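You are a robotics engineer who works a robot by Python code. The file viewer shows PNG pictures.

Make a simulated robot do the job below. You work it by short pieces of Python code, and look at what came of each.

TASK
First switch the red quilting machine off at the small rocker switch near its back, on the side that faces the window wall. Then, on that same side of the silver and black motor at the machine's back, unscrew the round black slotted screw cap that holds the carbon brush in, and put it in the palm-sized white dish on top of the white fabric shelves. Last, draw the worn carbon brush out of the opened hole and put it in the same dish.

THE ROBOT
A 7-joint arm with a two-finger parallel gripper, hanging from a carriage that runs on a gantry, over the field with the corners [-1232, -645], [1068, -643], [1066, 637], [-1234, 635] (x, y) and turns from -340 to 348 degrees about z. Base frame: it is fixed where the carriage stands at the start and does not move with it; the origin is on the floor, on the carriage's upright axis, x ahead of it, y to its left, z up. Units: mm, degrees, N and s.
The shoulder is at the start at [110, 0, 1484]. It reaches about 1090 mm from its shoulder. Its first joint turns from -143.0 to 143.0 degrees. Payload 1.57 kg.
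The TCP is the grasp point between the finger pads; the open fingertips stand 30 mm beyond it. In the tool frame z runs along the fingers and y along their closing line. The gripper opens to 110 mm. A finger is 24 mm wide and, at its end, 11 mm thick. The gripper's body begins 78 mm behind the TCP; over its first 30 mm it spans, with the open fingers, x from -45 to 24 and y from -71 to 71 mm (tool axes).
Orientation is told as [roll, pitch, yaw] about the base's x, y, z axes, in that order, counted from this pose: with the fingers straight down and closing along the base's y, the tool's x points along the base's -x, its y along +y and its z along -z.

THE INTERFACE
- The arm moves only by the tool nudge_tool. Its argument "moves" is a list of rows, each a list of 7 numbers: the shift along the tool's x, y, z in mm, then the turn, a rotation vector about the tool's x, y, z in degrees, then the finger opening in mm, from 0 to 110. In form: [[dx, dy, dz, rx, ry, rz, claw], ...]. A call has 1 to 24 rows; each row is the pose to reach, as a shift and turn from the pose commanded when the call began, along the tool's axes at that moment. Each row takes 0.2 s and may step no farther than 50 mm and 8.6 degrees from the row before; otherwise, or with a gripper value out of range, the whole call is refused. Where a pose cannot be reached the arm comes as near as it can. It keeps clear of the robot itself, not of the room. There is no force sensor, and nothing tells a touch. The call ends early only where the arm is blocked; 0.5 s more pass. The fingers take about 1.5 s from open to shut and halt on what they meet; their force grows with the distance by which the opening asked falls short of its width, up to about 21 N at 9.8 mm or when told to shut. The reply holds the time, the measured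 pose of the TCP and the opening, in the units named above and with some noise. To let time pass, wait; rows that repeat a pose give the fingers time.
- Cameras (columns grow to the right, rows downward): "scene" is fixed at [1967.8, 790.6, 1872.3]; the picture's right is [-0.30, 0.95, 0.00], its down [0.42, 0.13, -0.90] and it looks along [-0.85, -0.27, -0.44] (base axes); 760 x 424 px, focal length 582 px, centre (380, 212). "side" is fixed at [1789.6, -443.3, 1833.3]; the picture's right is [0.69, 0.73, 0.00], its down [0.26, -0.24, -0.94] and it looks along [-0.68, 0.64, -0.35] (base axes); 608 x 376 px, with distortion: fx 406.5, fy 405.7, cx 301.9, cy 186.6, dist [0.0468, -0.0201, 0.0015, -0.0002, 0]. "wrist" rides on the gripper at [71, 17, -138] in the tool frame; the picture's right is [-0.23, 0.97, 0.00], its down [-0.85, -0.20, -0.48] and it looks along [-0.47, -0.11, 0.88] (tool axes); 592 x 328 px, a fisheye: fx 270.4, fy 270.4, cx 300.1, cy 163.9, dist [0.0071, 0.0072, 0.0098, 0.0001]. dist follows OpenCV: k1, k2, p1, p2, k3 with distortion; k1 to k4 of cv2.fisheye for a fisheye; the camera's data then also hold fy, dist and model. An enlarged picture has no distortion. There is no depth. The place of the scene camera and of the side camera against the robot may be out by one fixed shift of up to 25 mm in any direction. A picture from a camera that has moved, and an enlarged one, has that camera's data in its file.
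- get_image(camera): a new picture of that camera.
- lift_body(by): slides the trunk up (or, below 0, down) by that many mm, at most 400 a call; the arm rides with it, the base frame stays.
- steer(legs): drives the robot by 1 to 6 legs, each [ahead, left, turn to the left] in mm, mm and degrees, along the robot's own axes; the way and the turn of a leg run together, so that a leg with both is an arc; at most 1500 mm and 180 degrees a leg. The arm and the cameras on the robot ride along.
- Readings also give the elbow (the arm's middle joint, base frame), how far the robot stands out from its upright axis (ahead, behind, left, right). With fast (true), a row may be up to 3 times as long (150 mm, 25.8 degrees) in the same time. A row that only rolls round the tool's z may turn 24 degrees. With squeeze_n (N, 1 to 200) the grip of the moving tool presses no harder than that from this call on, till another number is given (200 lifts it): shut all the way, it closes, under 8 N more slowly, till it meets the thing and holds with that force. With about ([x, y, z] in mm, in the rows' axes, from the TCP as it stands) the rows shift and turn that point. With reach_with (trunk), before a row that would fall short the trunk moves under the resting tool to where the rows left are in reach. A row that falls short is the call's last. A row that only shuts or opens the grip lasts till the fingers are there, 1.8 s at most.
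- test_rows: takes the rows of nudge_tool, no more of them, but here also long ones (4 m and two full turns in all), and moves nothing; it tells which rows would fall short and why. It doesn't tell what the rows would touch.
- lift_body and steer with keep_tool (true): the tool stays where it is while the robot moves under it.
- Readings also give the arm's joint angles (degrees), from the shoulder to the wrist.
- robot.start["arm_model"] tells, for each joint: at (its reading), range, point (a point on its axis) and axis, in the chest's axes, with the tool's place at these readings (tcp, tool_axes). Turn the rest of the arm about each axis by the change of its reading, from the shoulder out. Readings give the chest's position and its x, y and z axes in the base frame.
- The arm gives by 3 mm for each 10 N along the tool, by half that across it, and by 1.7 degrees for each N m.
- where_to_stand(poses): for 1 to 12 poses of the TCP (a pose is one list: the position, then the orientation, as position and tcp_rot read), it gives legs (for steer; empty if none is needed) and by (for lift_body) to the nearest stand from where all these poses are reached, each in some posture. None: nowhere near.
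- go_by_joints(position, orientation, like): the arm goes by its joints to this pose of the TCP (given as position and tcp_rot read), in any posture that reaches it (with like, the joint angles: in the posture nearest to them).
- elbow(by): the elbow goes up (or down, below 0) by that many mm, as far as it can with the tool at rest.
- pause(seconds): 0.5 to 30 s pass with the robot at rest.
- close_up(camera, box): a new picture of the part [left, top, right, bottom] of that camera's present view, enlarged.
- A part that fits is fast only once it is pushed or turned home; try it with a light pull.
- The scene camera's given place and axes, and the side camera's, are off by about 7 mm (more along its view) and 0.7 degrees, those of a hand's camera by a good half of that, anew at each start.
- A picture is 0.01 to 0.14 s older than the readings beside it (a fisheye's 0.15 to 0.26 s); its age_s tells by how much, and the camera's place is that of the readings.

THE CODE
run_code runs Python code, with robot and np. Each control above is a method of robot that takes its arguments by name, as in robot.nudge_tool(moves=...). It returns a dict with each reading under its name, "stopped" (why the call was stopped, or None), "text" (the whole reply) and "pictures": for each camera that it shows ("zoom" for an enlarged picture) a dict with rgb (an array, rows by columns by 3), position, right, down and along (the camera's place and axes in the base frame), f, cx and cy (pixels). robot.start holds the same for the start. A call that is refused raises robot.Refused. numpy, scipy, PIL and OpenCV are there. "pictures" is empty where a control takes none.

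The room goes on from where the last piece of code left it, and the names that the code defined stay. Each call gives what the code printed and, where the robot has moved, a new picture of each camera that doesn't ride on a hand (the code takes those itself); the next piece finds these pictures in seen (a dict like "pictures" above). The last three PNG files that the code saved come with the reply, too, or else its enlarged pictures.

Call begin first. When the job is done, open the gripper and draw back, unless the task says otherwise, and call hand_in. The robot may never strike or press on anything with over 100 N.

Request:
begin()

```text
The code runs in /workdir/runs/start0.
clock: 0.0
position: [578.9, 378.2, 1213.5]
tcp_rot: [0.1, 0.0, 0.0]
finger_gap: 109.9
joint angles: [11.9, 37.4, -31.2, 4.8, 22.3, -39.3, 59.6]
elbow: [468.2, 194.1, 1451.8]
trunk travel left (down, up): [-577.0, 18.0]
robot x, y, heading: [-3.7, -3.0, -0.2]
stands out: [642.0, 140.0, 448.0, 108.0]
chest position: [0.4, 1.1, 1400.0]
chest axes: [[1.0, 0.0, 0.0], [0.0, 1.0, 0.0], [0.0, 0.0, 1.0]]
at 0 s; pictures: scene, side
```

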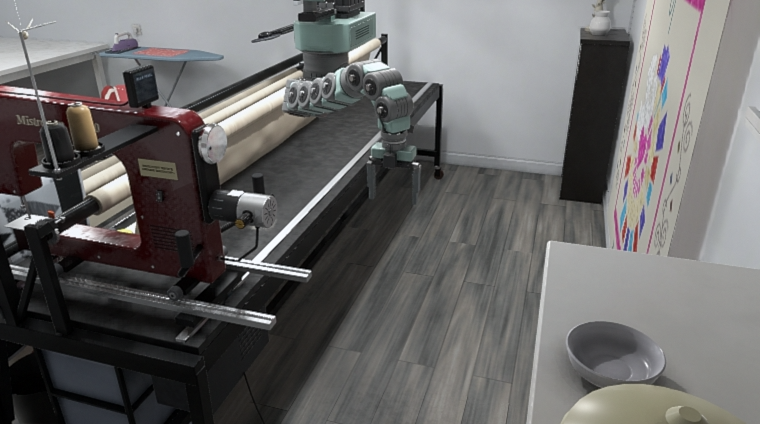

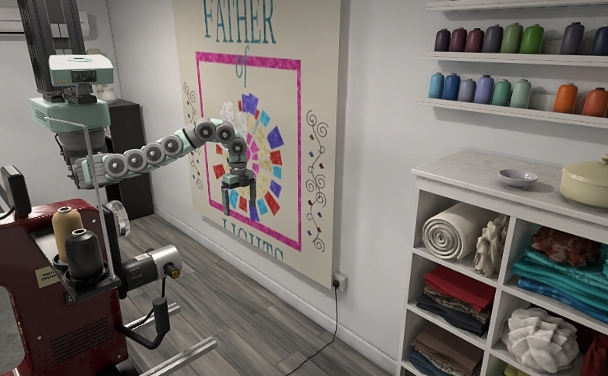

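```python
import json
print({k:v for k,v in robot.start.items() if k not in ('pictures','text')})
for k,p in robot.start['pictures'].items(): print(k,{a:b for a,b in p.items() if a!='rgb'})
r=robot.close_up(camera='scene',box=[120,140,310,260])
r=robot.close_up(camera='side',box=[20,200,220,340])
w=robot.get_image(camera='wrist')
from PIL import Image
print({a:b for a,b in w['pictures']['wrist'].items() if a!='rgb'})
```

```text
{'stopped': None, 'clock': 0.0, 'position': [578.9, 378.2, 1213.5], 'tcp_rot': [0.1, 0.0, 0.0], 'finger_gap': 109.9, 'joint angles': [11.9, 37.4, -31.2, 4.8, 22.3, -39.3, 59.6], 'elbow': [468.2, 194.1, 1451.8], 'trunk travel left (down, up)': [-577.0, 18.0], 'robot x, y, heading': [-3.7, -3.0, -0.2], 'stands out': [642.0, 140.0, 448.0, 108.0], 'chest position': [0.4, 1.1, 1400.0], 'chest axes': [[1.0, 0.0, 0.0], [0.0, 1.0, 0.0], [0.0, 0.0, 1.0]], 'arm_model': {'at': [11.87, 37.39, -31.17, 4.81, 22.3, -39.34, 59.57], 'range': [[-141.0, 141.0], [-24.0, 37.0], [-36.0, 36.0], [-17.0, 37.0], [-164.0, 164.0], [-39.0, 39.0], [-172.0, 172.0]], 'point': [[110.0, 0.0, 85.0], [210.2, -21.1, -68.8], [326.7, -11.1, -23.2], [469.9, 191.8, 52.1], [499.0, 241.3, 82.7], [578.7, 377.0, 47.5], [578.8, 377.1, -12.5]], 'axis': [[0.0, 0.0, -1.0], [-0.6168, -2.9359, 0.0], [0.7387, -0.1552, -1.8521], [2.8289, -2.4919, 1.3371], [0.4473, 0.7604, 0.4708], [2.5862, -1.5204, -0.0015], [0.0001, 0.0011, -1.0]], 'slides': [False, False, False, False, False, False, False], 'tcp': [578.8, 377.3, -185.5], 'tool_axes': [[-1.0, 0.0003, -0.0001], [0.0003, 1.0, 0.0011], [0.0001, 0.0011, -1.0]]}}
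scene {'position': array([1967.8,  790.6, 1872.3]), 'right': array([-0.2997,  0.954 ,  0.    ]), 'down': array([ 0.4238,  0.1331, -0.8959]), 'along': array([-0.8547, -0.2685, -0.4442]), 'f': 582.5, 'cx': 380.0, 'cy': 212.0, 'age_s': 0.087}
wrist {'position': array([ 507.4,  393.3, 1351.9]), 'right': array([0.2275, 0.9738, 0.0024]), 'down': array([ 0.8554, -0.201 ,  0.4773]), 'along': array([ 0.4652, -0.1065, -0.8788]), 'f': 270.4, 'cx': 300.1, 'cy': 163.9, 'fy': 270.4, 'dist': array([0.0071, 0.0072, 0.0098, 0.0001]), 'model': 'fisheye', 'age_s': 0.193}
side {'position': array([1789.6, -443.3, 1833.3]), 'right': array([0.6872, 0.7265, 0.    ]), 'down': array([ 0.2573, -0.2434, -0.9352]), 'along': array([-0.6794,  0.6427, -0.3542]), 'f': 406.5, 'cx': 301.9, 'cy': 186.6, 'fy': 405.7, 'dist': array([ 0.0468, -0.0201,  0.0015, -0.0002,  0.    ]), 'model': 'radial', 'age_s': 0.084}
{'position': array([ 507.4,  393.3, 1351.9]), 'right': array([0.2275, 0.9738, 0.0024]), 'down': array([ 0.8554, -0.201 ,  0.4773]), 'along': array([ 0.4652, -0.1065, -0.8788]), 'f': 270.4, 'cx': 300.1, 'cy': 163.9, 'fy': 270.4, 'dist': array([0.0071, 0.0072, 0.0098, 0.0001]), 'model': 'fisheye', 'age_s': 0.193}
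at 0 s; pictures: 002_zoom.png, 003_zoom.png
```

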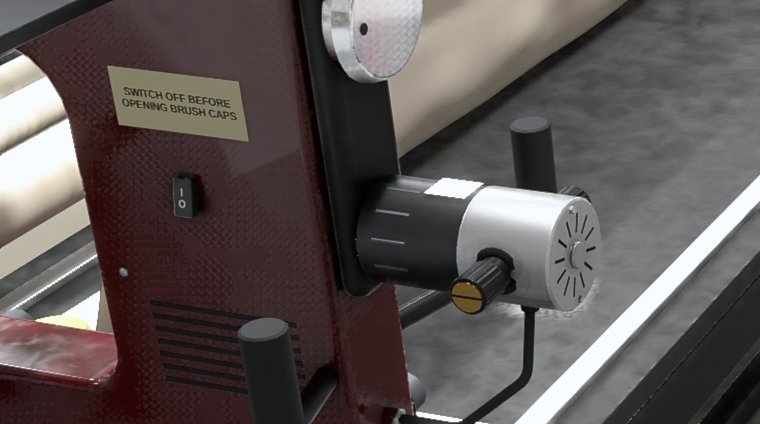

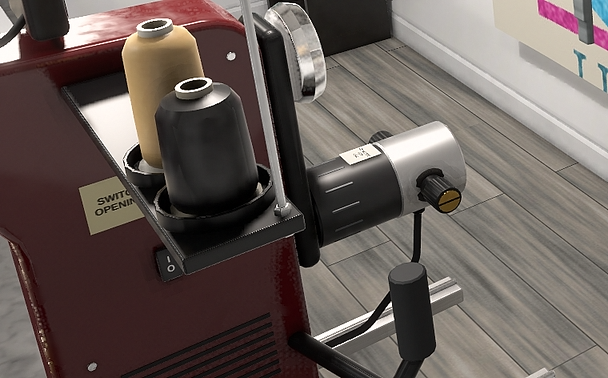

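```python
import cv2
from scipy.spatial.transform import Rotation as Rot
np.set_printoptions(precision=2,suppress=True,linewidth=150)
def ray(p,u,v):
    f=p['f'];fy=p.get('fy',f)
    x=(u-p['cx'])/f;y=(v-p['cy'])/fy
    m=p.get('model')
    if m=='fisheye':
        q=cv2.fisheye.undistortPoints(np.array([[[x,y]]],float),np.eye(3),np.array(p['dist'],float))[0,0];x,y=q
    elif m=='radial':
        q=cv2.undistortPoints(np.array([[[x,y]]],float),np.eye(3),np.array(p['dist'],float))[0,0];x,y=q
    d=x*np.array(p['right'])+y*np.array(p['down'])+np.array(p['along'])
    return np.array(p['position'],float),d/np.linalg.norm(d)
def proj(p,P):
    d=np.array(P,float)-p['position']
    c=np.array([d@p['right'],d@p['down'],d@p['along']])
    f=p['f'];fy=p.get('fy',f);m=p.get('model')
    if m=='fisheye':
        r=np.hypot(c[0],c[1]);th=np.arctan2(r,c[2]);k=p['dist']
        td=th*(1+k[0]*th**2+k[1]*th**4+k[2]*th**6+k[3]*th**8)
        x,y=c[0]/r*td,c[1]/r*td
    elif m=='radial':
        x,y=cv2.projectPoints(c.reshape(1,1,3),np.zeros(3),np.zeros(3),np.eye(3),np.array(p['dist'],float))[0][0,0]
    else: x,y=c[0]/c[2],c[1]/c[2]
    return np.array([p['cx']+f*x,p['cy']+fy*y])
def tri(rays):
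    A=np.zeros((3,3));b=np.zeros(3)
    for o,d in rays:
        M=np.eye(3)-np.outer(d,d);A+=M;b+=M@o
    P=np.linalg.solve(A,b)
    return P,[round(float(np.linalg.norm(np.cross(P-o,d))),2) for o,d in rays]
def onplane(r,axis,val):
    o,d=r;return o+d*(val-o[axis])/d[axis]
def zoom(cam,box,name=None):
    p=robot.close_up(camera=cam,box=box)['pictures']['zoom']
    if name: Image.fromarray(p['rgb']).save(name)
    return p
def meta(p): return {a:b for a,b in p.items() if a!='rgb'}
zs=zoom('scene',[120,140,310,260]); zd=zoom('side',[20,200,220,340])
print(meta(zs),meta(zd))
print('cap',tri([ray(zs,466,296),ray(zd,450,201)]))
print('sw',tri([ray(zs,182,203),ray(zd,171,268)]))
print('handle top',tri([ray(zs,263,330),ray(zd,407,274)]))
print('bolt',tri([ray(zs,123,272),ray(zd,92,367)]))
print('label TL',tri([ray(zs,107,66),ray(zd,79,187)]))
print('label BL',tri([ray(zs,118,124),ray(zd,91,235)]))
a=zoom('scene',[540,290,700,410]);b=zoom('side',[470,150,570,210])
Image.fromarray(w['pictures']['wrist']['rgb']).save('w.png')
Image.fromarray(a['rgb']).save('a.png');Image.fromarray(b['rgb']).save('b.png')
```

```text
{'position': array([1967.8,  790.6, 1872.3]), 'right': array([-0.3 ,  0.95,  0.  ]), 'down': array([ 0.42,  0.13, -0.9 ]), 'along': array([-0.85, -0.27, -0.44]), 'f': 2058.0, 'cx': 963.0, 'cy': 254.4, 'age_s': 0.087} {'position': array([1789.6, -443.3, 1833.3]), 'right': array([0.69, 0.73, 0.  ]), 'down': array([ 0.26, -0.24, -0.94]), 'along': array([-0.68,  0.64, -0.35]), 'f': 1101.4, 'cx': 789.1, 'cy': -35.1, 'age_s': 0.084}
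cap (array([ 753.19,   11.51, 1146.05]), [0.46, 0.46])
sw (array([ 718.62, -262.26, 1172.84]), [1.45, 1.45])
handle top (array([ 863.55,  -90.25, 1157.79]), [0.14, 0.14])
bolt (array([ 707.97, -343.64, 1093.51]), [2.01, 2.01])
label TL (array([ 709.61, -316.92, 1282.64]), [2.76, 2.76])
label BL (array([ 709.76, -317.47, 1231.95]), [2.0, 2.0])
at 0 s; pictures: w.png, a.png, b.png
```

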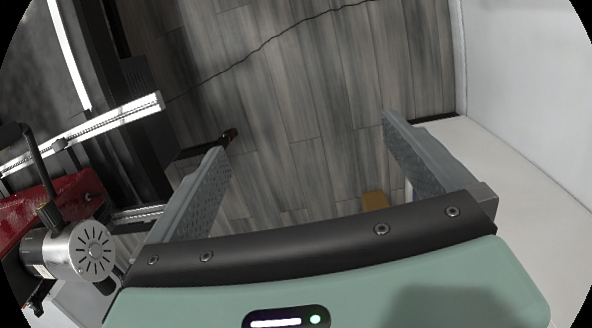

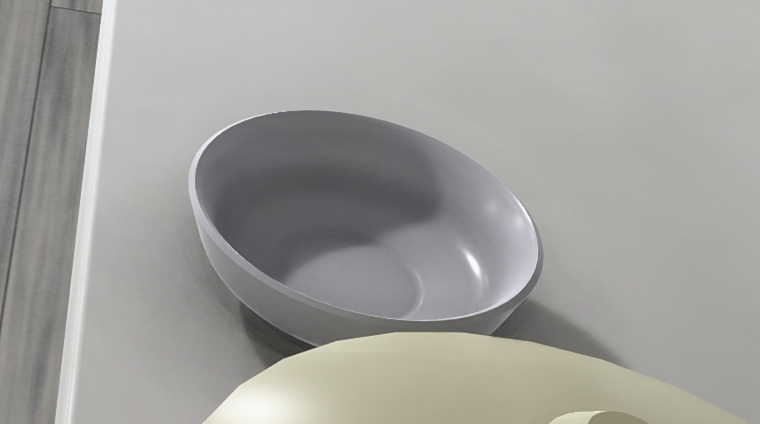

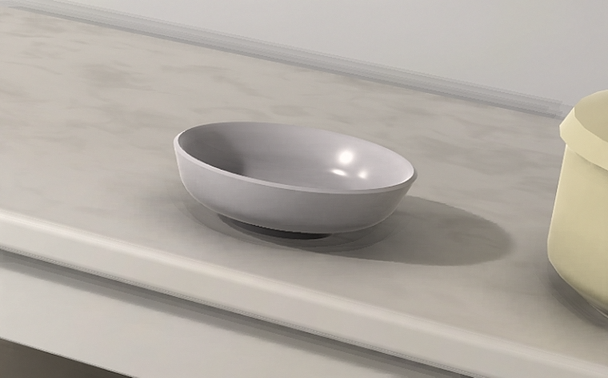

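```python
print('dish',tri([ray(a,366,215),ray(b,295,157)]))
s1=zoom('scene',[0,0,320,200],'s1.png'); s2=zoom('scene',[0,170,340,380],'s2.png'); s3=zoom('side',[0,100,300,376],'s3.png')
```

```text
dish (array([1365.61,  893.87, 1413.53]), [4.92, 4.92])
at 0 s; pictures: s1.png, s2.png, s3.png
```

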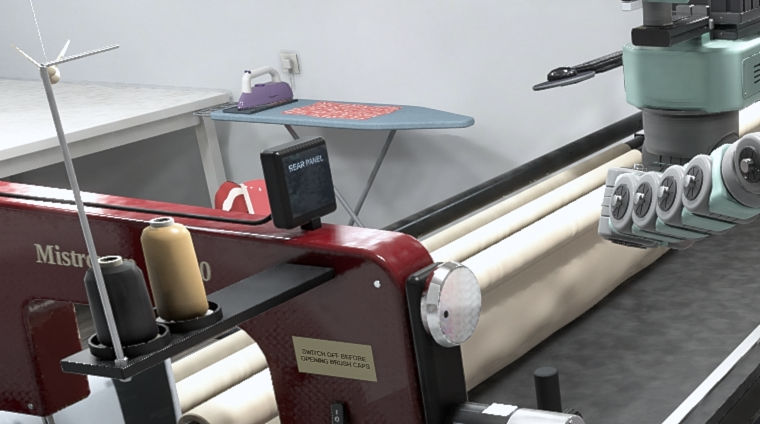

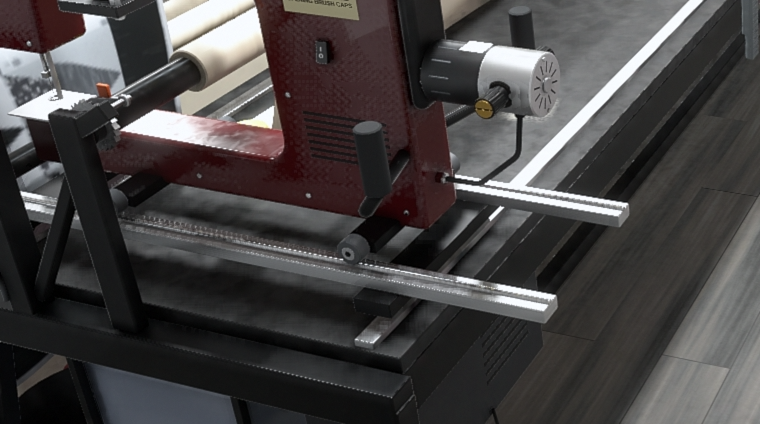

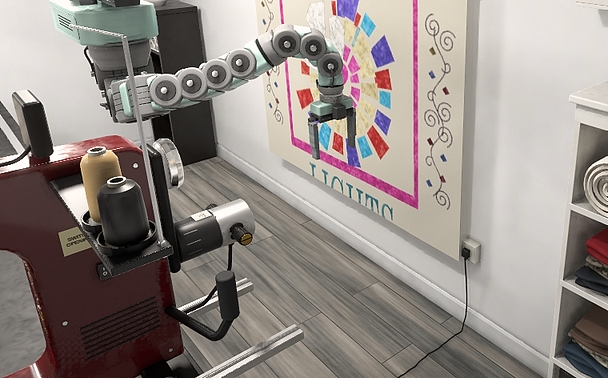

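```python
def T(n,*pr):
    P,e=tri([ray(p,u,v) for p,u,v in pr]);print(n,P,e);return P
T('tray corner +y',(s1,122,370),(s3,171,247))
T('tray corner -y',(s1,61,362),(s3,112,267))
T('pole bottom',(s1,121,361),(s3,162,243))
T('pole top',(s1,44,68),(s3,124,37))
T('black cone',(s1,110,260),(s3,116,181))
T('yellow cone',(s1,162,220),(s3,96,150))
T('handwheel',(s1,459,302),(s3,174,161))
T('rail end',(s2,553,300),(s3,300,328))
T('rail end far',(s2,626,207),(s3,250,280))
T('tray root',(s1,284,264),(s3,50,184))
sc=robot.start['pictures']['scene'];sd=robot.start['pictures']['side']
T('shelf corner',(sc,548,241),(sd,412,169))
T('tips',(sc,373,198),(sd,227,214)); T('tips',(sc,416,203),(sd,251,210))
am=robot.start['arm_model']
AT=np.array(am['at']);PT=np.array(am['point']);AX=np.array(am['axis']);RG=np.array(am['range'])
def fk(q,allp=False):
    R=np.eye(3);t=np.zeros(3);pts=[]
    for i in range(7):
        pts.append(R@PT[i]+t)
        Ri=Rot.from_rotvec(AX[i]*np.radians(q[i]-AT[i])).as_matrix()
        t=t+R@(PT[i]-Ri@PT[i]);R=R@Ri
    p=R@np.array(am['tcp'])+t; M=R@np.array(am['tool_axes']).T
    return (p,M,pts) if allp else (p,M)
print(fk(np.zeros(7),True))
print(robot.where_to_stand(poses=[[745,11,1146,0,90,0],[850,11,1146,0,90,0]]))
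```

```text
tray corner +y [1056.71 -233.09 1381.97] [1.39, 1.39]
tray corner -y [1057.78 -309.96 1384.1 ] [3.56, 3.56]
pole bottom [1047.65 -241.27 1387.68] [1.64, 1.64]
pole top [1048.21 -240.21 1682.25] [2.24, 2.24]
black cone [1001.66 -271.87 1479.31] [1.62, 1.62]
yellow cone [ 922.62 -271.78 1500.5 ] [1.62, 1.62]
handwheel [ 665.79  -84.9  1337.58] [0.02, 0.02]
rail end [783.58 103.6  869.8 ] [4.45, 4.45]
rail end far [529.31 104.05 871.23] [2.78, 2.78]
tray root [ 707.16 -310.35 1379.34] [0.13, 0.13]
shelf corner [1046.11  803.7  1377.17] [4.81, 4.81]
tips [ 557.28  326.96 1180.67] [0.51, 0.51]
tips [ 544.14  446.8  1166.13] [8.78, 8.78]
(array([ 139.97,   33.63, -867.51]), array([[-1., -0.,  0.],
       [-0.,  1., -0.],
       [-0., -0., -1.]]), [array([110.,   0.,  85.]), array([212.4 ,  -0.04, -68.8 ]), array([ 212.38,   33.7 , -189.69]), array([ 244.98,   33.65, -447.14]), array([ 244.97,   33.67, -512.2 ]), array([ 139.87,   33.7 , -634.51]), array([ 139.95,   33.63, -694.51])])
{'stopped': None, 'text': 'legs: None\nby: None', 'legs': None, 'by': None, 'pictures': {}}
at 0 s; pictures: scene, side
```

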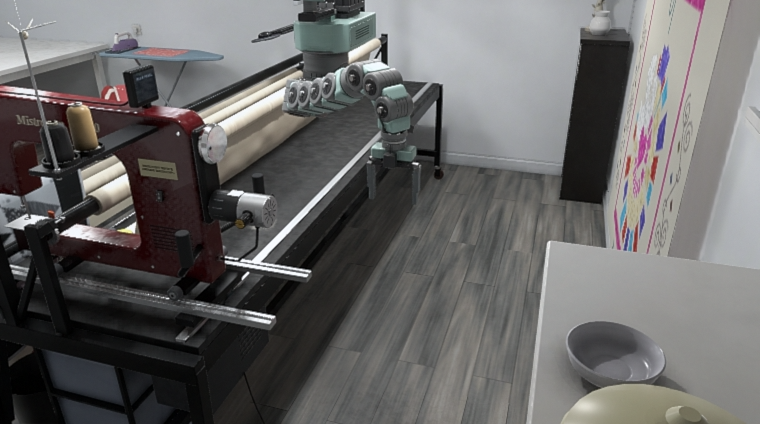

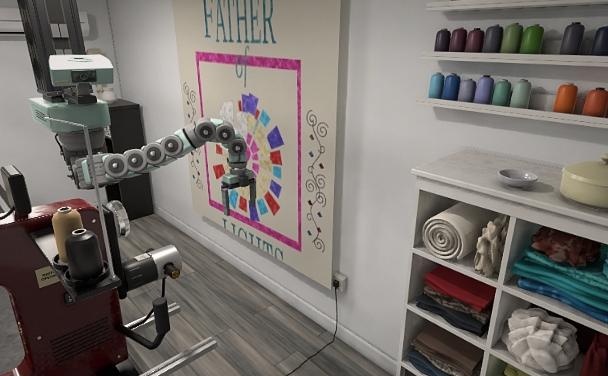

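```python
z1=zoom('scene',[260,0,460,220],'s1.png'); z2=zoom('side',[10,30,290,230],'s2.png')
for ps in ([[745,11,1146,0,90,0]],[[850,11,1146,0,90,0]],[[850,11,1146,0,60,0]],[[850,11,1146,0,0,0]],[[850,11,1146,90,0,-90]],[[850,11,1146,-90,0,90]],[[850,11,1146,0,-90,180]],[[1365,894,1450,0,0,0]],[[1365,894,1450,0,-45,45]],[[725,-262,1170,0,90,0]]):
    r=robot.where_to_stand(poses=ps);print(ps,r['legs'],r['by'])
```

```text
[[745, 11, 1146, 0, 90, 0]] [[600.0, 225.0, 0.0]] 0.0
[[850, 11, 1146, 0, 90, 0]] [[750.0, 150.0, 0.0]] 0.0
[[850, 11, 1146, 0, 60, 0]] [[525.0, 375.0, 0.0]] 0.0
[[850, 11, 1146, 0, 0, 0]] [[75.0, 0.0, 0.0]] 0.0
[[850, 11, 1146, 90, 0, -90]] [] 0.0
[[850, 11, 1146, -90, 0, 90]] [] 0.0
[[850, 11, 1146, 0, -90, 180]] [[750.0, 150.0, 0.0]] 0.0
[[1365, 894, 1450, 0, 0, 0]] None None
[[1365, 894, 1450, 0, -45, 45]] [[600.0, 450.0, 0.0]] 0.0
[[725, -262, 1170, 0, 90, 0]] [[525.0, 150.0, 0.0]] 0.0
at 0 s; pictures: scene, side, s1.png, s2.png
```

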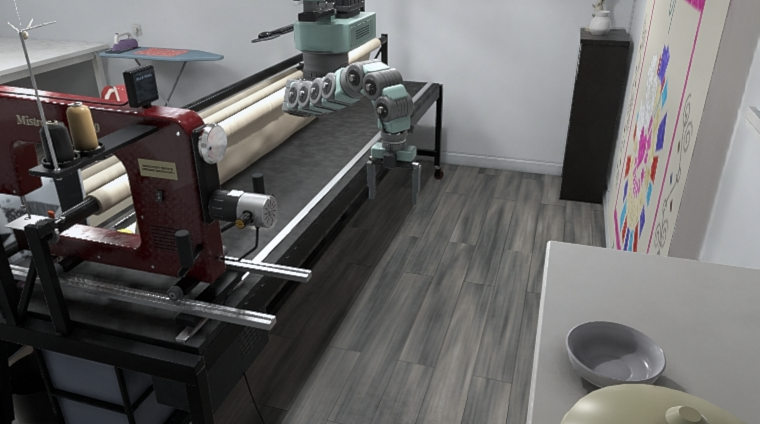

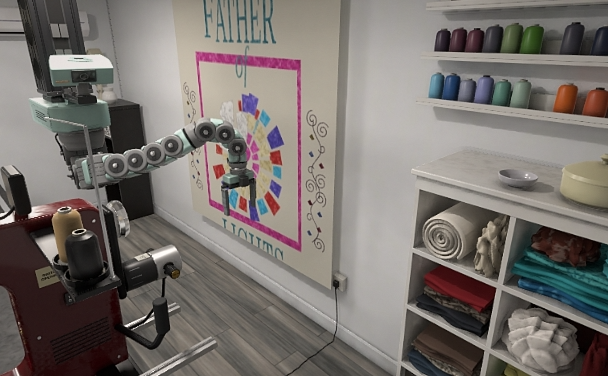

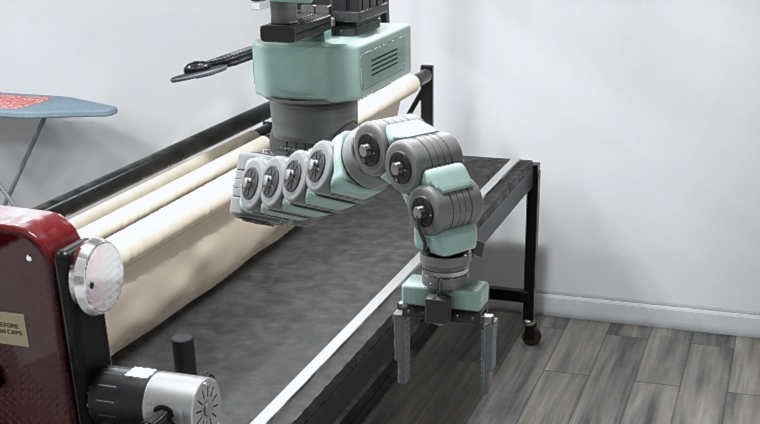

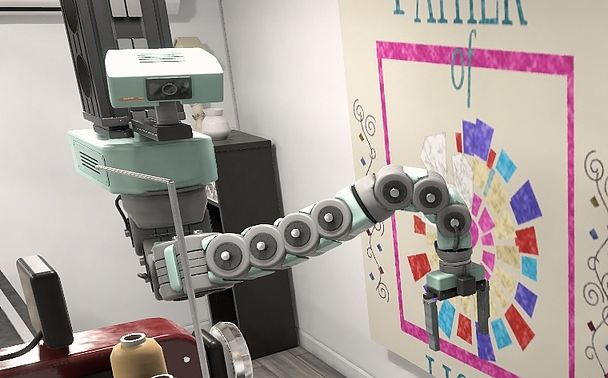

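```python
from scipy.optimize import least_squares
def Rx(a): c,s=np.cos(a),np.sin(a);return np.array([[1,0,0],[0,c,-s],[0,s,c]])
def Ry(a): c,s=np.cos(a),np.sin(a);return np.array([[c,0,s],[0,1,0],[-s,0,c]])
def Rz(a): c,s=np.cos(a),np.sin(a);return np.array([[c,-s,0],[s,c,0],[0,0,1]])
R0=np.diag([-1.,1,-1])
# zero pose axes from given model
R=np.eye(3)
for i in range(7):
    print(i,R@AX[i]); R=R@Rot.from_rotvec(AX[i]*np.radians(-AT[i])).as_matrix()
```

```text
0 [ 0.  0. -1.]
1 [ 0. -3.  0.]
2 [-2. -0. -0.]
3 [ 0. -4.  0.]
4 [ 0. -0. -1.]
5 [ 0. -3.  0.]
6 [ 0. -0. -1.]
at 0 s; pictures: none, as the robot has not moved
```

```python
def chain(q,L):
    d1,a2,d2,a3,d3,a4,d4,d5,a6,d6=L
    q=np.radians(q);p=np.array([110.,0,85]);R=Rz(-q[0]);ez=np.array([0,0,-1.])
    pts=[p.copy()];grp=[p.copy()]
    def seg(n,rot,first,sp):
        nonlocal p,R
        g=[]
        for k in range(n):
            p=p+R@ez*(first if k==0 else sp);pts.append(p.copy());g.append(p.copy());R=R@rot
        grp.append(np.mean(g,0))
    seg(3,Ry(-q[1]),d1,a2);seg(2,Rx(-q[2]),d2,a3);seg(4,Ry(-q[3]),d3,a4);seg(1,Rz(-q[4]),d4,0);seg(3,Ry(-q[5]),d5,a6);seg(1,Rz(-q[6]),d6,0)
    tcp=p+R@ez*173
    return tcp,R@R0,np.array(pts),np.array(grp)
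def res(L):
    t,M,pts,g=chain(AT,L);return np.r_[(g-PT).ravel(),t-np.array(am['tcp'])]
s=least_squares(res,np.ones(10)*65);print(s.x,np.abs(s.fun).max());print(s.fun.reshape(-1,3));LL=s.x
t,M,pts,g=chain(AT,LL);print(M.T,pts)
```

```text
[  75.34   74.65   51.46   60.32  -10.98  177.42 -188.42   72.26   54.61   46.57] 47.12682253012528
[[  0.     0.     0.  ]
 [-47.13   9.94  32.38]
 [-28.61 -12.48 -16.9 ]
 [ -6.93  -5.97  -4.01]
 [ 17.62   8.04 -29.75]
 [ -5.79 -31.96  18.27]
 [ 14.85   3.31   0.  ]
 [ 14.83   3.29   0.  ]]
[[-1.  0.  0.]
 [ 0.  1.  0.]
 [-0.  0. -1.]] [[110.     0.    85.  ]
 [110.     0.     9.66]
 [154.36  -9.32 -49.65]
 [224.86 -24.14 -69.25]
 [271.5  -33.94 -49.83]
 [324.69 -13.22 -30.36]
 [318.07 -21.77 -32.28]
 [419.17 117.    12.47]
 [513.68 255.46  70.57]
 [600.95 392.63 141.61]
 [516.62 249.34  52.95]
 [548.96 304.29  86.95]
 [576.11 350.47  76.28]
 [593.65 380.36  34.07]
 [593.65 380.41 -12.5 ]]
at 0 s; pictures: none, as the robot has not moved
```

```python
def chain(q,L):
    d1,a2,d2,a3,d3,a4,d4,d5,a6,d6,x1,x2,x3,x4,x5,x6=L
    q=np.radians(q);p=np.array([110.,0,85]);R=Rz(-q[0])
    pts=[p.copy()];grp=[p.copy()]
    def seg(n,rot,first,sp,x):
        nonlocal p,R
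        g=[]
        for k in range(n):
            p=p+R@(np.array([x,0,-first]) if k==0 else np.array([0,0,-sp]));pts.append(p.copy());g.append(p.copy());R=R@rot
        grp.append(np.mean(g,0))
    seg(3,Ry(-q[1]),d1,a2,x1);seg(2,Rx(-q[2]),d2,a3,x2);seg(4,Ry(-q[3]),d3,a4,x3);seg(1,Rz(-q[4]),d4,0,x4);seg(3,Ry(-q[5]),d5,a6,x5);seg(1,Rz(-q[6]),d6,0,x6)
    tcp=p+R@np.array([0,0,-173.])
    return tcp,R@R0,np.array(pts),np.array(grp)
def res(L):
    t,M,pts,g=chain(AT,L);return np.r_[(g-PT).ravel(),t-np.array(am['tcp']),0.01*L[10:],0.01*(L[:10]-65)]
s=least_squares(res,np.r_[np.ones(10)*65,np.zeros(6)]);print(s.x,np.abs(s.fun).max());print(s.fun[:24].reshape(-1,3));LL=s.x
t,M,pts,g=chain(AT,LL);print(pts)
for (u,v),(u2,v2) in [((250,182),(226,255)),((270,186),(261,245)),((294,179),(294,233)),((318,165),(329,218)),((365,149),(394,192)),((397,168),(427,195)),((420,210),(453,222))]:
    T('disc',(z1,u,v),(z2,u2,v2))
```

```text
[111.23  68.97  22.59  78.01 154.52  61.99 -26.8   85.01  64.15  22.74  52.28  50.07  19.66  17.83 -64.09 -47.97] 23.047355831998118
[[  0.     0.     0.  ]
 [ -0.     0.04   0.01]
 [-23.05  -8.97  -8.44]
 [  4.68  -4.14   2.21]
 [  2.03  -5.04   6.23]
 [  3.76  -2.22   0.01]
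 [  3.7   -2.16  -0.  ]
 [  3.69  -2.18  -0.  ]]
[[110.     0.    85.  ]
 [161.17 -10.75 -26.23]
 [202.15 -19.37 -81.02]
 [267.28 -33.06 -99.13]
 [269.25 -33.47 -44.24]
 [338.05  -6.67 -19.05]
 [423.95 115.12  26.23]
 [459.27 163.61  41.86]
 [492.3  211.98  62.16]
 [522.79 259.91  86.98]
 [501.03 236.26  88.93]
 [554.33 326.92  72.39]
 [586.22 381.16  59.85]
 [606.82 416.26  10.28]
 [582.5  374.94 -12.5 ]]
disc [ 379.19   12.41 1405.11] [0.13, 0.13]
disc [ 416.14   64.49 1416.95] [4.48, 4.48]
disc [ 443.48  116.97 1436.96] [2.59, 2.59]
disc [ 478.85  170.8  1466.46] [1.44, 1.44]
disc [ 548.96  269.17 1511.85] [2.02, 2.02]
disc [ 574.74  323.29 1499.16] [0.65, 0.65]
disc [ 597.19  361.77 1448.1 ] [3.03, 3.03]
at 0 s; pictures: none, as the robot has not moved
```

```python
def chain(q,L):
    d1,a2,d2,a3,d3,a4,d4,d5,a6,d6=L
    q=np.radians(q);p=np.array([110.,0,85]);R=Rz(-q[0])
    pts=[p.copy()];grp=[p.copy()]
    def seg(n,rot,first,sp):
        nonlocal p,R
        for k in range(n):
            p=p-R[:,2]*(first if k==0 else sp);pts.append(p.copy());R=R@rot
        grp.append(p.copy())
    seg(3,Ry(-q[1]),d1,a2);seg(2,Rx(-q[2]),d2,a3);seg(4,Ry(-q[3]),d3,a4);seg(1,Rz(-q[4]),d4,0);seg(3,Ry(-q[5]),d5,a6);seg(1,Rz(-q[6]),d6,0)
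    tcp=p-R[:,2]*173
    return tcp,R@R0,np.array(pts),np.array(grp)
def res(L):
    t,M,pts,g=chain(AT,L);return np.r_[(g-PT).ravel(),t-np.array(am['tcp']),0.001*(L-65)]
s=least_squares(res,np.ones(10)*65);print(s.x,np.abs(s.fun).max());print(s.fun[:24].reshape(-1,3));LL=s.x
t,M,pts,g=chain(AT,LL);print(pts)
```

```text
[84.96 65.13 65.16 65.13 65.16 65.16 65.06 59.2  65.13 60.  ] 0.08457270331780364
[[ 0.    0.    0.  ]
 [ 0.01  0.04 -0.01]
 [-0.   -0.    0.01]
 [-0.02  0.02 -0.01]
 [-0.   -0.    0.01]
 [ 0.08  0.02  0.  ]
 [-0.02 -0.01 -0.  ]
 [-0.04 -0.02  0.  ]]
[[110.     0.    85.  ]
 [110.     0.     0.04]
 [148.71  -8.14 -51.71]
 [210.21 -21.06 -68.81]
 [269.26 -33.47 -44.22]
 [326.7  -11.1  -23.19]
 [365.98  39.62 -11.78]
 [403.11  90.58   4.66]
 [437.83 141.44  26.  ]
 [469.88 191.82  52.09]
 [499.   241.3   82.71]
 [525.49 286.31 110.56]
 [557.86 341.38  97.84]
 [578.78 377.02  47.5 ]
 [578.78 377.09 -12.5 ]]
at 0 s; pictures: none, as the robot has not moved
```

```python
def rpy2R(r): r=np.radians(r);return Rz(r[2])@Ry(r[1])@Rx(r[0])@R0
def R2rpy(R):
    import warnings
    with warnings.catch_warnings():
        warnings.simplefilter('ignore');return Rot.from_matrix(R@R0).as_euler('xyz',degrees=True)
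def wfk(q,base):
    t,M,pts,g=chain(q,LL);B=Rz(np.radians(base[3]));o=np.array(base[:3],float)
    return B@t+o,B@M,pts@B.T+o
BOX={'body':([600,-1100,900],[712,-120,1435]),'wheel':([610,-120,1285],[720,-75,1390]),'motor':([610,-130,1100],[706,55,1195]),
'tray':([705,-312,1370],[1060,-230,1505]),'pole':([880,-280,1380],[1110,-200,1740]),'handle':([844,-109,1000],[882,-71,1160]),
'table':([-1500,-1200,0],[1150,120,890]),'shelf':([1040,795,0],[2200,1300,1380]),'wall':([-1500,1100,0],[2200,1300,2500]),'pot':([1480,800,1380],[1800,1100,1540]),'panel':([600,-400,1430],[720,-280,1580])}
def dbox(P,b):
    lo,hi=np.array(b[0]),np.array(b[1]);d=np.maximum(lo-P,P-hi)
    return np.linalg.norm(np.maximum(d,0),axis=-1)+np.minimum(d.max(-1),0)
def clear(q,base,hand=True):
    t,M,pts=wfk(q,base);P=pts;rad=np.full(len(P),55.);rad[-1]=42
    if hand:
        H=np.array([[0,45,-105],[0,-45,-105],[71,17,-138],[0,0,-130],[0,0,0]])@M.T+t;P=np.r_[P,H];rad=np.r_[rad,30,30,25,40,30]
    o={k:float((dbox(P,b)-rad).min()) for k,b in BOX.items()};k=min(o,key=o.get);return round(o[k]),k
def ik(P,R,base,q0,w=0.02):
    def f(q):
        t,M,pts=wfk(q,base)
        return np.r_[t-P,Rot.from_matrix(M@R.T).as_rotvec()*300,w*(q-q0)*np.array([1,3,2,4,1,3,1])*.3]
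    s=least_squares(f,np.clip(q0,RG[:,0]+.01,RG[:,1]-.01),bounds=(RG[:,0],RG[:,1]),max_nfev=60);return s.x,np.linalg.norm(s.fun[:6])
def margin(q): return np.min(np.minimum(q-RG[:,0],RG[:,1]-q)*np.array([1,3,2,4,1,3,1]))
rng=np.random.default_rng(0)
def iks(P,R,base,n=10):
    out=[]
    for k in range(n):
        q,e=ik(np.array(P,float),R,base,rng.uniform(RG[:,0]*.8,RG[:,1]*.8),w=0.002)
        if e<1: out.append((round(margin(q)),q))
    return sorted(out,key=lambda x:-x[0])
import time;t0=time.time()
RH=rpy2R([0,90,0])
for base in ([1000,300,1400,0],[1000,450,1400,0],[850,350,1400,0],[1000,350,1300,0]):
    print(base)
    for P in ([745,-262,1170],[745,11,1146]):
        for m,q in iks(P,RH,base,8)[:3]: print('  ',P,m,q,clear(q,base,False))
print(time.time()-t0)
```

```text
[1000, 300, 1400, 0]
   [745, -262, 1170] 34 [ 107.3    14.5   -10.16   16.09 -102.78  -27.43 -109.22] (115, 'handle')
   [745, -262, 1170] 30 [90.15 14.39  3.71 16.84 96.91 29.   69.32] (115, 'handle')
   [745, -262, 1170] 20 [ 121.02   14.23  -20.14   14.11 -117.04  -26.99 -104.97] (115, 'handle')
   [745, 11, 1146] 13 [105.61  -0.25 -21.82  33.85  68.28  16.13  47.39] (48, 'handle')
   [745, 11, 1146] 12 [103.99  -0.35 -16.55  33.95  76.21  18.86  45.24] (48, 'handle')
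   [745, 11, 1146] 12 [104.83  -0.29 -19.28  33.9   72.27  17.43  46.15] (48, 'handle')
[1000, 450, 1400, 0]
   [745, 11, 1146] 31 [95.19  6.8   0.99 25.63 94.76 28.69 56.99] (48, 'handle')
   [745, 11, 1146] 29 [  93.58    6.7     2.91   25.68  -82.39  -29.42 -122.76] (48, 'handle')
[850, 350, 1400, 0]
   [745, -262, 1170] 25 [ 44.08  21.47  23.32   3.62 -71.58 -30.35 -86.47] (115, 'handle')
   [745, -262, 1170] 22 [ 41.46  25.69  25.2   -1.71 -80.7  -28.77 -75.02] (115, 'handle')
   [745, -262, 1170] 17 [72.46 18.06  4.98 11.45 94.   33.44 79.5 ] (100, 'handle')
   [745, 11, 1146] 26 [  83.13    1.84  -22.65   30.45 -134.14  -24.68 -117.94] (48, 'handle')
   [745, 11, 1146] 26 [ 82.81   1.86 -22.1   30.47  46.77  24.89  61.55] (48, 'handle')
   [745, 11, 1146] 11 [70.18  1.47  0.55 31.03 78.23 35.33 49.62] (48, 'handle')
[1000, 350, 1300, 0]
   [745, -262, 1170] 31 [ 107.72   19.87  -10.54   13.21  -99.85  -28.78 -113.78] (115, 'handle')
   [745, -262, 1170] 31 [  84.14   19.85    7.98   13.53  -79.41  -28.68 -114.43] (115, 'handle')
   [745, -262, 1170] 31 [98.15 19.8  -3.09 13.9  88.36 28.7  64.81] (115, 'handle')
   [745, 11, 1146] 13 [99.15  5.4  -6.15 33.86 89.52 25.64 27.45] (8, 'table')
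14.557984113693237
at 0 s; pictures: none, as the robot has not moved
```

```python
T('quilt BR',(sc,655,254),(sd,331,289)) 
base1=[1000,380,1400,0]
qa,e=ik(np.array([880,120,1230.]),RH,base1,np.array([93,6.7,3,25,-82,-29,-122.]));print(qa,e,margin(qa),clear(qa,base1))
def pathclear(q0,q1,b0,b1,n=25):
    o=[clear(q0+(q1-q0)*s,np.array(b0)+(np.array(b1)-np.array(b0))*s)+(round(s,2),) for s in np.linspace(0,1,n)]
    return min(o)
for bm in ([300,450,1400,0],[250,500,1400,0],[300,550,1400,0]):
    print(bm,pathclear(AT,AT,[0,0,1400,0],bm),pathclear(AT,qa,bm,bm),pathclear(qa,qa,bm,[1000,bm[1],1400,0]),pathclear(qa,qa,[1000,bm[1],1400,0],base1))
    print([wfk(AT+(qa-AT)*s,bm)[0].round() for s in np.linspace(0,1,6)])
```

```text
quilt BR [547.9  967.29 855.62] [268.41, 268.41]
[  69.32    0.      9.63   37.    -99.3   -38.91 -153.87] 3.5732489463726473 2.842170943040401e-14 (116, 'table')
[300, 450, 1400, 0] (119, 'shelf', np.float64(1.0)) (-75, 'motor', np.float64(0.67)) (63, 'motor', np.float64(0.46)) (116, 'table', np.float64(1.0))
[array([ 879.,  827., 1215.]), array([1100.,  579., 1218.]), array([1067.,  174., 1133.]), array([ 728.,  -87., 1060.]), array([ 350.,  -41., 1107.]), array([ 181.,  188., 1229.])]
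[250, 500, 1400, 0] (148, 'wall', np.float64(1.0)) (-71, 'motor', np.float64(0.62)) (111, 'motor', np.float64(0.5)) (116, 'table', np.float64(1.0))
[array([ 829.,  877., 1215.]), array([1050.,  629., 1218.]), array([1017.,  224., 1133.]), array([ 678.,  -37., 1060.]), array([ 300.,    9., 1107.]), array([ 131.,  238., 1229.])]
[300, 550, 1400, 0] (98, 'wall', np.float64(1.0)) (-58, 'motor', np.float64(0.67)) (160, 'motor', np.float64(0.46)) (116, 'table', np.float64(1.0))
[array([ 879.,  927., 1215.]), array([1100.,  679., 1218.]), array([1067.,  274., 1133.]), array([ 728.,   13., 1060.]), array([ 350.,   59., 1107.]), array([ 181.,  288., 1229.])]
at 0 s; pictures: none, as the robot has not moved
```

```python
base1=[1000,480,1400,0]
qa,e=ik(np.array([880,60,1230.]),RH,base1,np.array([93,6.7,3,25,-82,-29,-122.]));print(qa,e,margin(qa),clear(qa,base1))
bm=[-150,480,1400,0]
print(pathclear(AT,AT,[0,0,1400,0],bm),pathclear(AT,qa,bm,bm),pathclear(qa,qa,[-150,610,1400,0],[1000,610,1400,0]),pathclear(qa,qa,[1000,610,1400,0],base1))
print([wfk(AT+(qa-AT)*s,bm)[0].round() for s in np.linspace(0,1,6)])
r=robot.steer(legs=[[-150,480,0]]);print(r['text'])
```

```text
[  76.      7.94    1.17   28.51  -98.38  -33.43 -138.9 ] 0.00036770719464963457 16.72141413640334 (119, 'handle')
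(168, 'wall', np.float64(1.0)) (28, 'motor', np.float64(0.5)) (67, 'motor', np.float64(0.67)) (119, 'handle', np.float64(1.0))
[array([ 429.,  857., 1215.]), array([ 650.,  618., 1226.]), array([ 660.,  227., 1183.]), array([ 384.,  -87., 1127.]), array([ -13., -132., 1135.]), array([-270.,   60., 1230.])]
clock: 3.0
position: [430.4, 865.5, 1212.6]
tcp_rot: [0.0, 0.0, 0.0]
finger_gap: 109.9
joint angles: [11.8, 37.4, -31.2, 4.8, 22.3, -39.3, 59.6]
elbow: [324.1, 681.5, 1450.9]
trunk travel left (down, up): [-577.0, 18.0]
robot x, y, heading: [-146.2, 487.8, 0.2]
stands out: [642.0, 140.0, 448.0, 108.0]
chest position: [-148.6, 489.1, 1399.4]
chest axes: [[1.0, 0.0007, 0.0], [-0.0007, 1.0, 0.0], [0.0, 0.0, 1.0]]
at 3 s; pictures: scene, side
```

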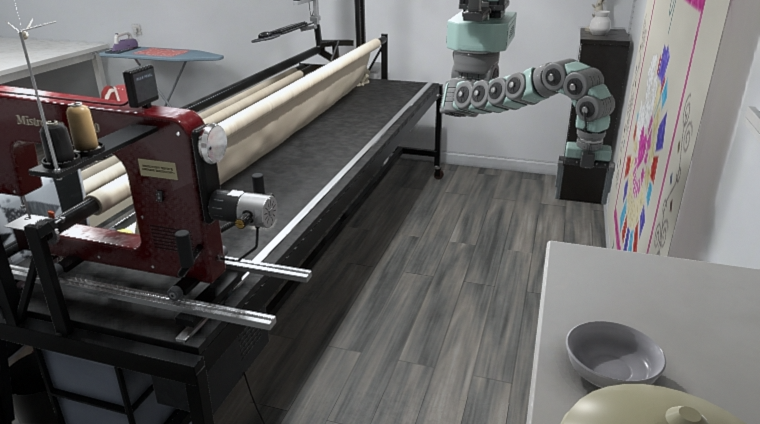

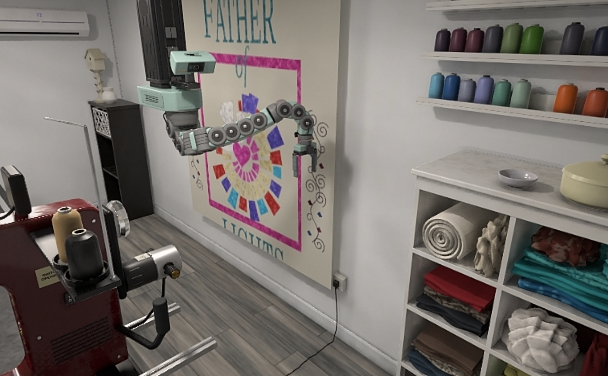

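```python
T('cabinet',(sc,581,39),(sd,108,108))
ST={}
def upd(r):
    global ST
    ST=r;return r
def base_of(r): return [*r['chest position'],np.degrees(np.arctan2(r['chest axes'][0][1],r['chest axes'][0][0]))]
def show(r=None):
    r=r or ST
    print('t',r['clock'],'pos',r['position'],'rot',r['tcp_rot'],'gap',r['finger_gap'],'q',r['joint angles'],'chest',r['chest position'],'stopped',r['stopped'])
upd(robot.steer(legs=[[-250,0,0]]));show()
q0=np.array(ST['joint angles']);q0=np.clip(q0,RG[:,0],RG[:,1])
for s_ in (0.33,0.66,1.0):
    q=q0+(qa-q0)*s_;t,M,_=wfk(q,base_of(ST))
    try:
        upd(robot.go_by_joints(position=t.tolist(),orientation=R2rpy(M).tolist(),like=q.tolist()));show()
    except robot.Refused as ex: print(ex);break
```

```text
cabinet [-2209.53   872.14  1178.25] [7.52, 7.52]
t 5.0 pos [179.8, 864.5, 1213.2] rot [0.1, 0.0, 0.0] gap 109.9 q [11.9, 37.4, -31.2, 4.8, 22.3, -39.3, 59.6] chest [-399.1, 487.0, 1398.5] stopped None
t 7.2 pos [441.2, 377.4, 1194.6] rot [-10.5, -22.1, 5.1] gap 109.9 q [49.3, 35.8, -28.1, 3.3, 2.6, -30.5, 6.1] chest [-400.3, 487.9, 1378.7] stopped None
t 10.5 pos [37.0, -129.1, 1095.4] rot [-40.7, 16.1, -8.8] gap 109.9 q [96.5, 37.8, -36.7, -5.3, -21.3, -26.1, -17.4] chest [-401.7, 487.5, 1395.6] stopped None
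it found no way there; nothing moved
at 11 s; pictures: scene, side
```

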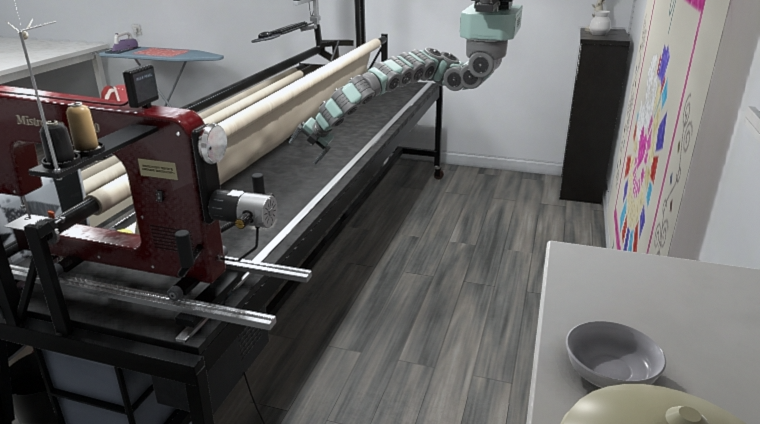

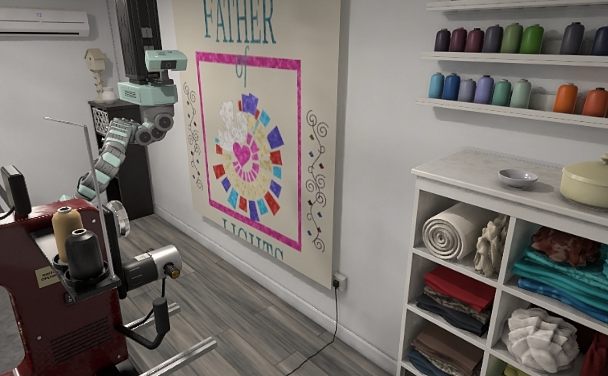

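```python
def cur(): return np.array(ST['position']),rpy2R(ST['tcp_rot'])
def rows_to(P,R,gap,step=40,astep=7.5,P0=None,R00=None):
    p0,r0=cur()
    if P0 is not None: p0,r0=P0,R00
    d=r0.T@(np.array(P,float)-p0);rv=Rot.from_matrix(r0.T@R).as_rotvec(degrees=True)
    n=int(max(1,np.ceil(np.linalg.norm(d)/step),np.ceil(np.linalg.norm(rv)/astep)))
    return [[*(d*k/n),*(rv*k/n),gap] for k in range(1,n+1)]
def L(rows): return [[round(float(x),3) for x in r] for r in rows]
def goto(P,R,gap,step=40,astep=7.5,**kw):
    for it in range(6):
        rows=rows_to(P,R,gap,step,astep)
        upd(robot.nudge_tool(moves=L(rows[:24]),**kw))
        if ST['stopped'] or len(rows)<=24: break
    show()
    if ST['stopped'] or np.linalg.norm(cur()[0]-P)>4: print('!!',ST['text'])
def test(P,R,gap=110):
    rows=rows_to(P,R,gap);print(robot.test_rows(moves=L(rows[-1:]))['text'])
print(wfk(np.array(ST['joint angles']),base_of(ST))[0],ST['position'],ST['elbow'])
t,M,_=wfk(qa,base_of(ST));print(t,R2rpy(M))
test(t,M)
test([-400,-50,1200],M)
```

```text
[  35.83 -127.78 1094.87] [37.0, -129.1, 1095.4] [-42.0, 165.4, 1368.2]
[-521.36   67.4  1225.6 ] [-143.75   90.   -143.71]
would fall short: row 1 (row 1: joint 2, 3 at its end (1 is at the shoulder); short by 606.0 mm and 79.0 degrees; another posture of the arm reaches the last pose; with reach_with the robot looks for a place from which the rows are in reach)
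would fall short: row 1 (row 1: joint 2, 3 at its end (1 is at the shoulder); short by 447.0 mm and 78.0 degrees; another posture of the arm reaches the last pose; with reach_with the robot looks for a place from which the rows are in reach)
at 11 s; pictures: scene, side
```

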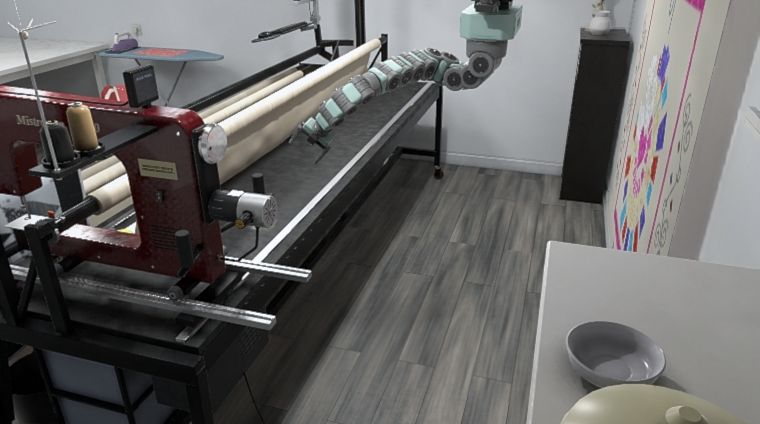

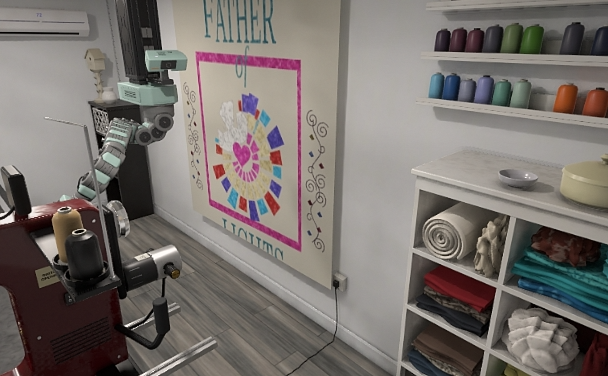

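```python
upd(robot.elbow(by=-200));show();print(ST['text'])
```

```text
t 11.2 pos [37.0, -129.1, 1095.4] rot [-40.7, 16.1, -8.8] gap 109.9 q [96.5, 37.8, -36.7, -5.3, -21.3, -26.1, -17.4] chest [-401.7, 487.5, 1395.6] stopped None
clock: 11.2
position: [37.0, -129.1, 1095.4]
tcp_rot: [-40.7, 16.1, -8.8]
finger_gap: 109.9
joint angles: [96.5, 37.8, -36.7, -5.3, -21.3, -26.1, -17.4]
elbow: [-42.0, 165.4, 1368.2]
out of reach, approached as far as the arm can: row 1
trunk travel left (down, up): [-573.0, 22.0]
robot x, y, heading: [-398.7, 487.1, -0.1]
stands out: [566.0, 140.0, 100.0, 688.0]
chest position: [-401.7, 487.5, 1395.6]
chest axes: [[1.0, 0.0008, 0.0], [-0.0008, 1.0, 0.0], [0.0, 0.0, 1.0]]
at 11 s; pictures: scene, side
```

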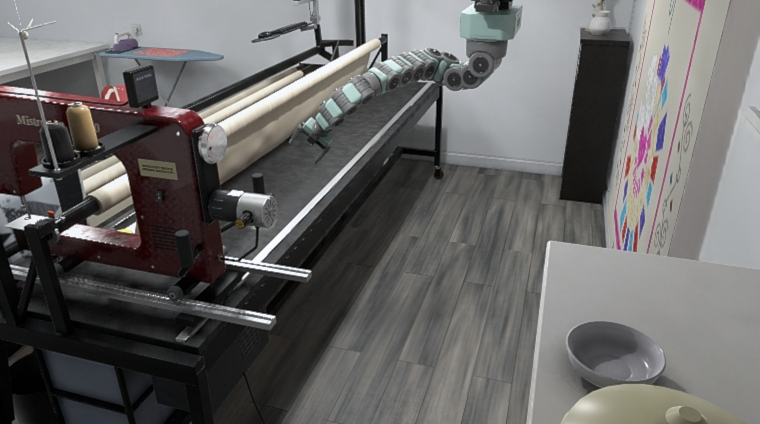

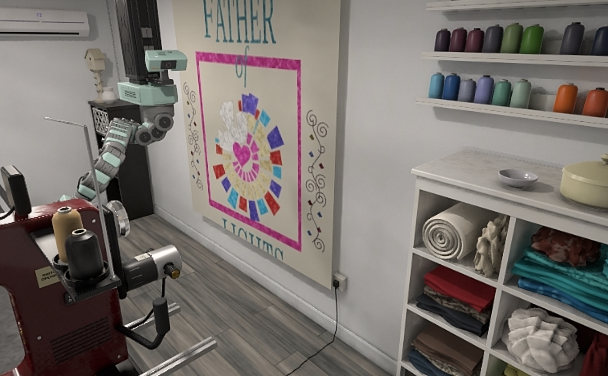

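```python
q0=np.clip(np.array(ST['joint angles']),RG[:,0],RG[:,1])
for s_ in (0.75,0.6,0.5,0.35):
    q=q0+(qa-q0)*s_;t,M,_=wfk(q,base_of(ST));print(s_,q,t,R2rpy(M),pathclear(q0,q,base_of(ST),base_of(ST)))
    try:
        upd(robot.go_by_joints(position=t.tolist(),orientation=R2rpy(M).tolist(),like=q.tolist()));show();break
    except robot.Refused as ex: print(ex)
```

```text
0.75 [  81.12   15.21   -8.12   20.06  -79.11  -31.59 -108.52] [-405.17 -158.97 1133.98] [-37.57  60.68 -17.82] (156, 'table', np.float64(0.0))
t 15.4 pos [-407.0, -158.9, 1133.7] rot [-37.5, 60.5, -17.7] gap 109.9 q [79.9, 15.2, -6.8, 20.3, -77.1, -31.8, -109.1] chest [-400.0, 487.1, 1394.5] stopped None
at 15 s; pictures: scene, side
```

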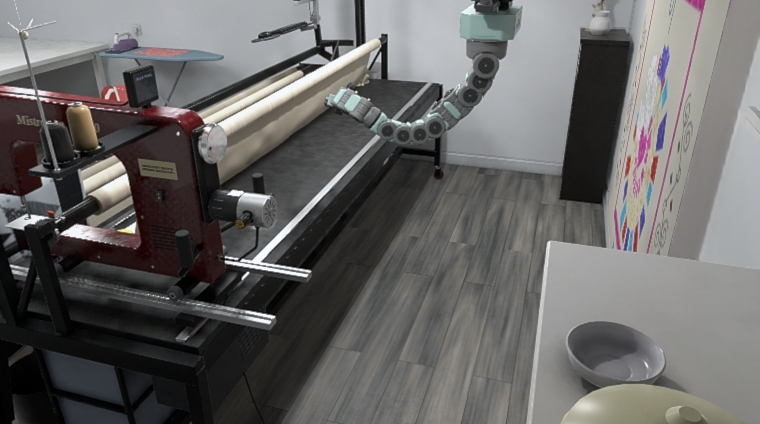

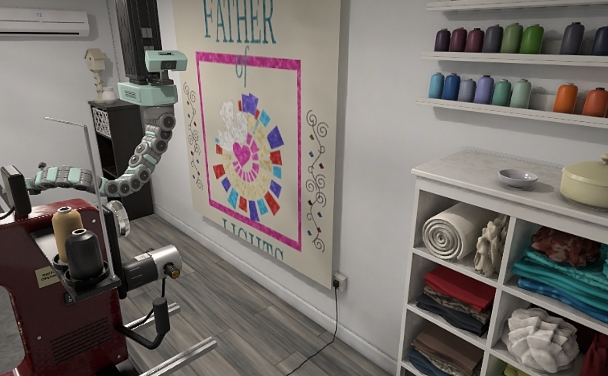

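```python
b_=base_of(ST)
goto([b_[0]-120,b_[1]-420,1230],RH,110)
q=np.array(ST['joint angles']);b_=base_of(ST)
print(pathclear(q,q,[b_[0],615,b_[2],0],[1000,615,b_[2],0]))
upd(robot.steer(legs=[[0,615-b_[1],0]]));show()
```

```text
t 17.2 pos [-517.1, 67.3, 1230.4] rot [-88.1, 89.7, -88.2] gap 109.9 q [75.5, 8.1, 1.5, 28.6, -98.3, -33.6, -139.4] chest [-400.1, 486.5, 1395.6] stopped None
(72, 'motor', np.float64(0.75))
t 18.6 pos [-516.0, 194.1, 1228.4] rot [142.8, 89.6, 142.6] gap 109.9 q [76.1, 8.2, 0.5, 28.4, -99.9, -33.2, -139.2] chest [-399.4, 614.0, 1395.9] stopped None
at 19 s; pictures: scene, side
```

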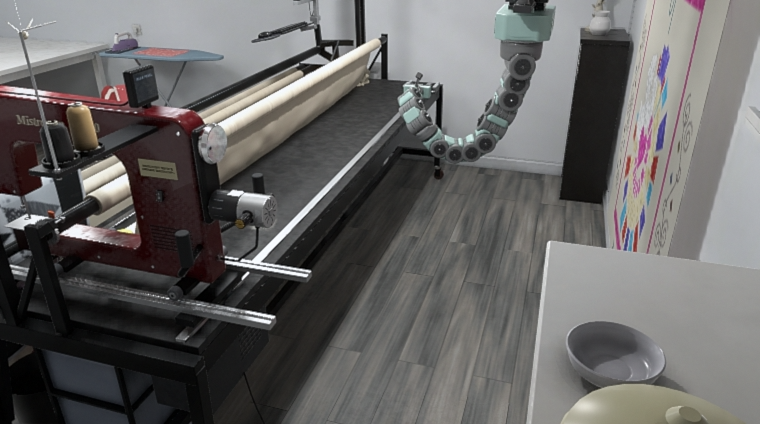

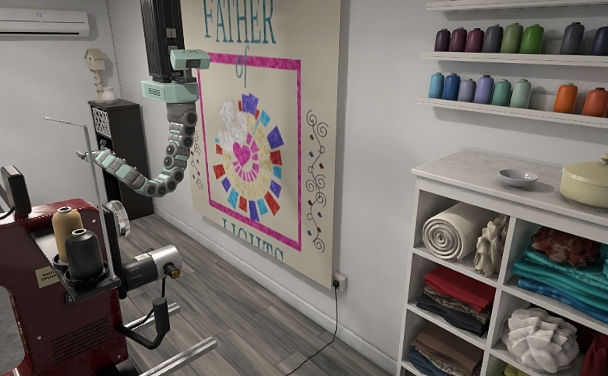

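```python
upd(robot.steer(legs=[[1400,0,0]]));show()
def wimg(name='w.png',scale=2):
    p=robot.get_image(camera='wrist')['pictures']['wrist']
    if name: Image.fromarray(p['rgb']).resize((592*scale,328*scale),Image.LANCZOS).save(name)
    return p
w0=wimg()
```

```text
t 25.4 pos [866.8, 202.7, 1230.9] rot [142.7, 89.7, 143.2] gap 109.9 q [76.1, 8.2, 0.5, 28.4, -99.9, -33.2, -139.2] chest [978.9, 622.6, 1395.8] stopped None
at 25 s; pictures: scene, side, w.png
```

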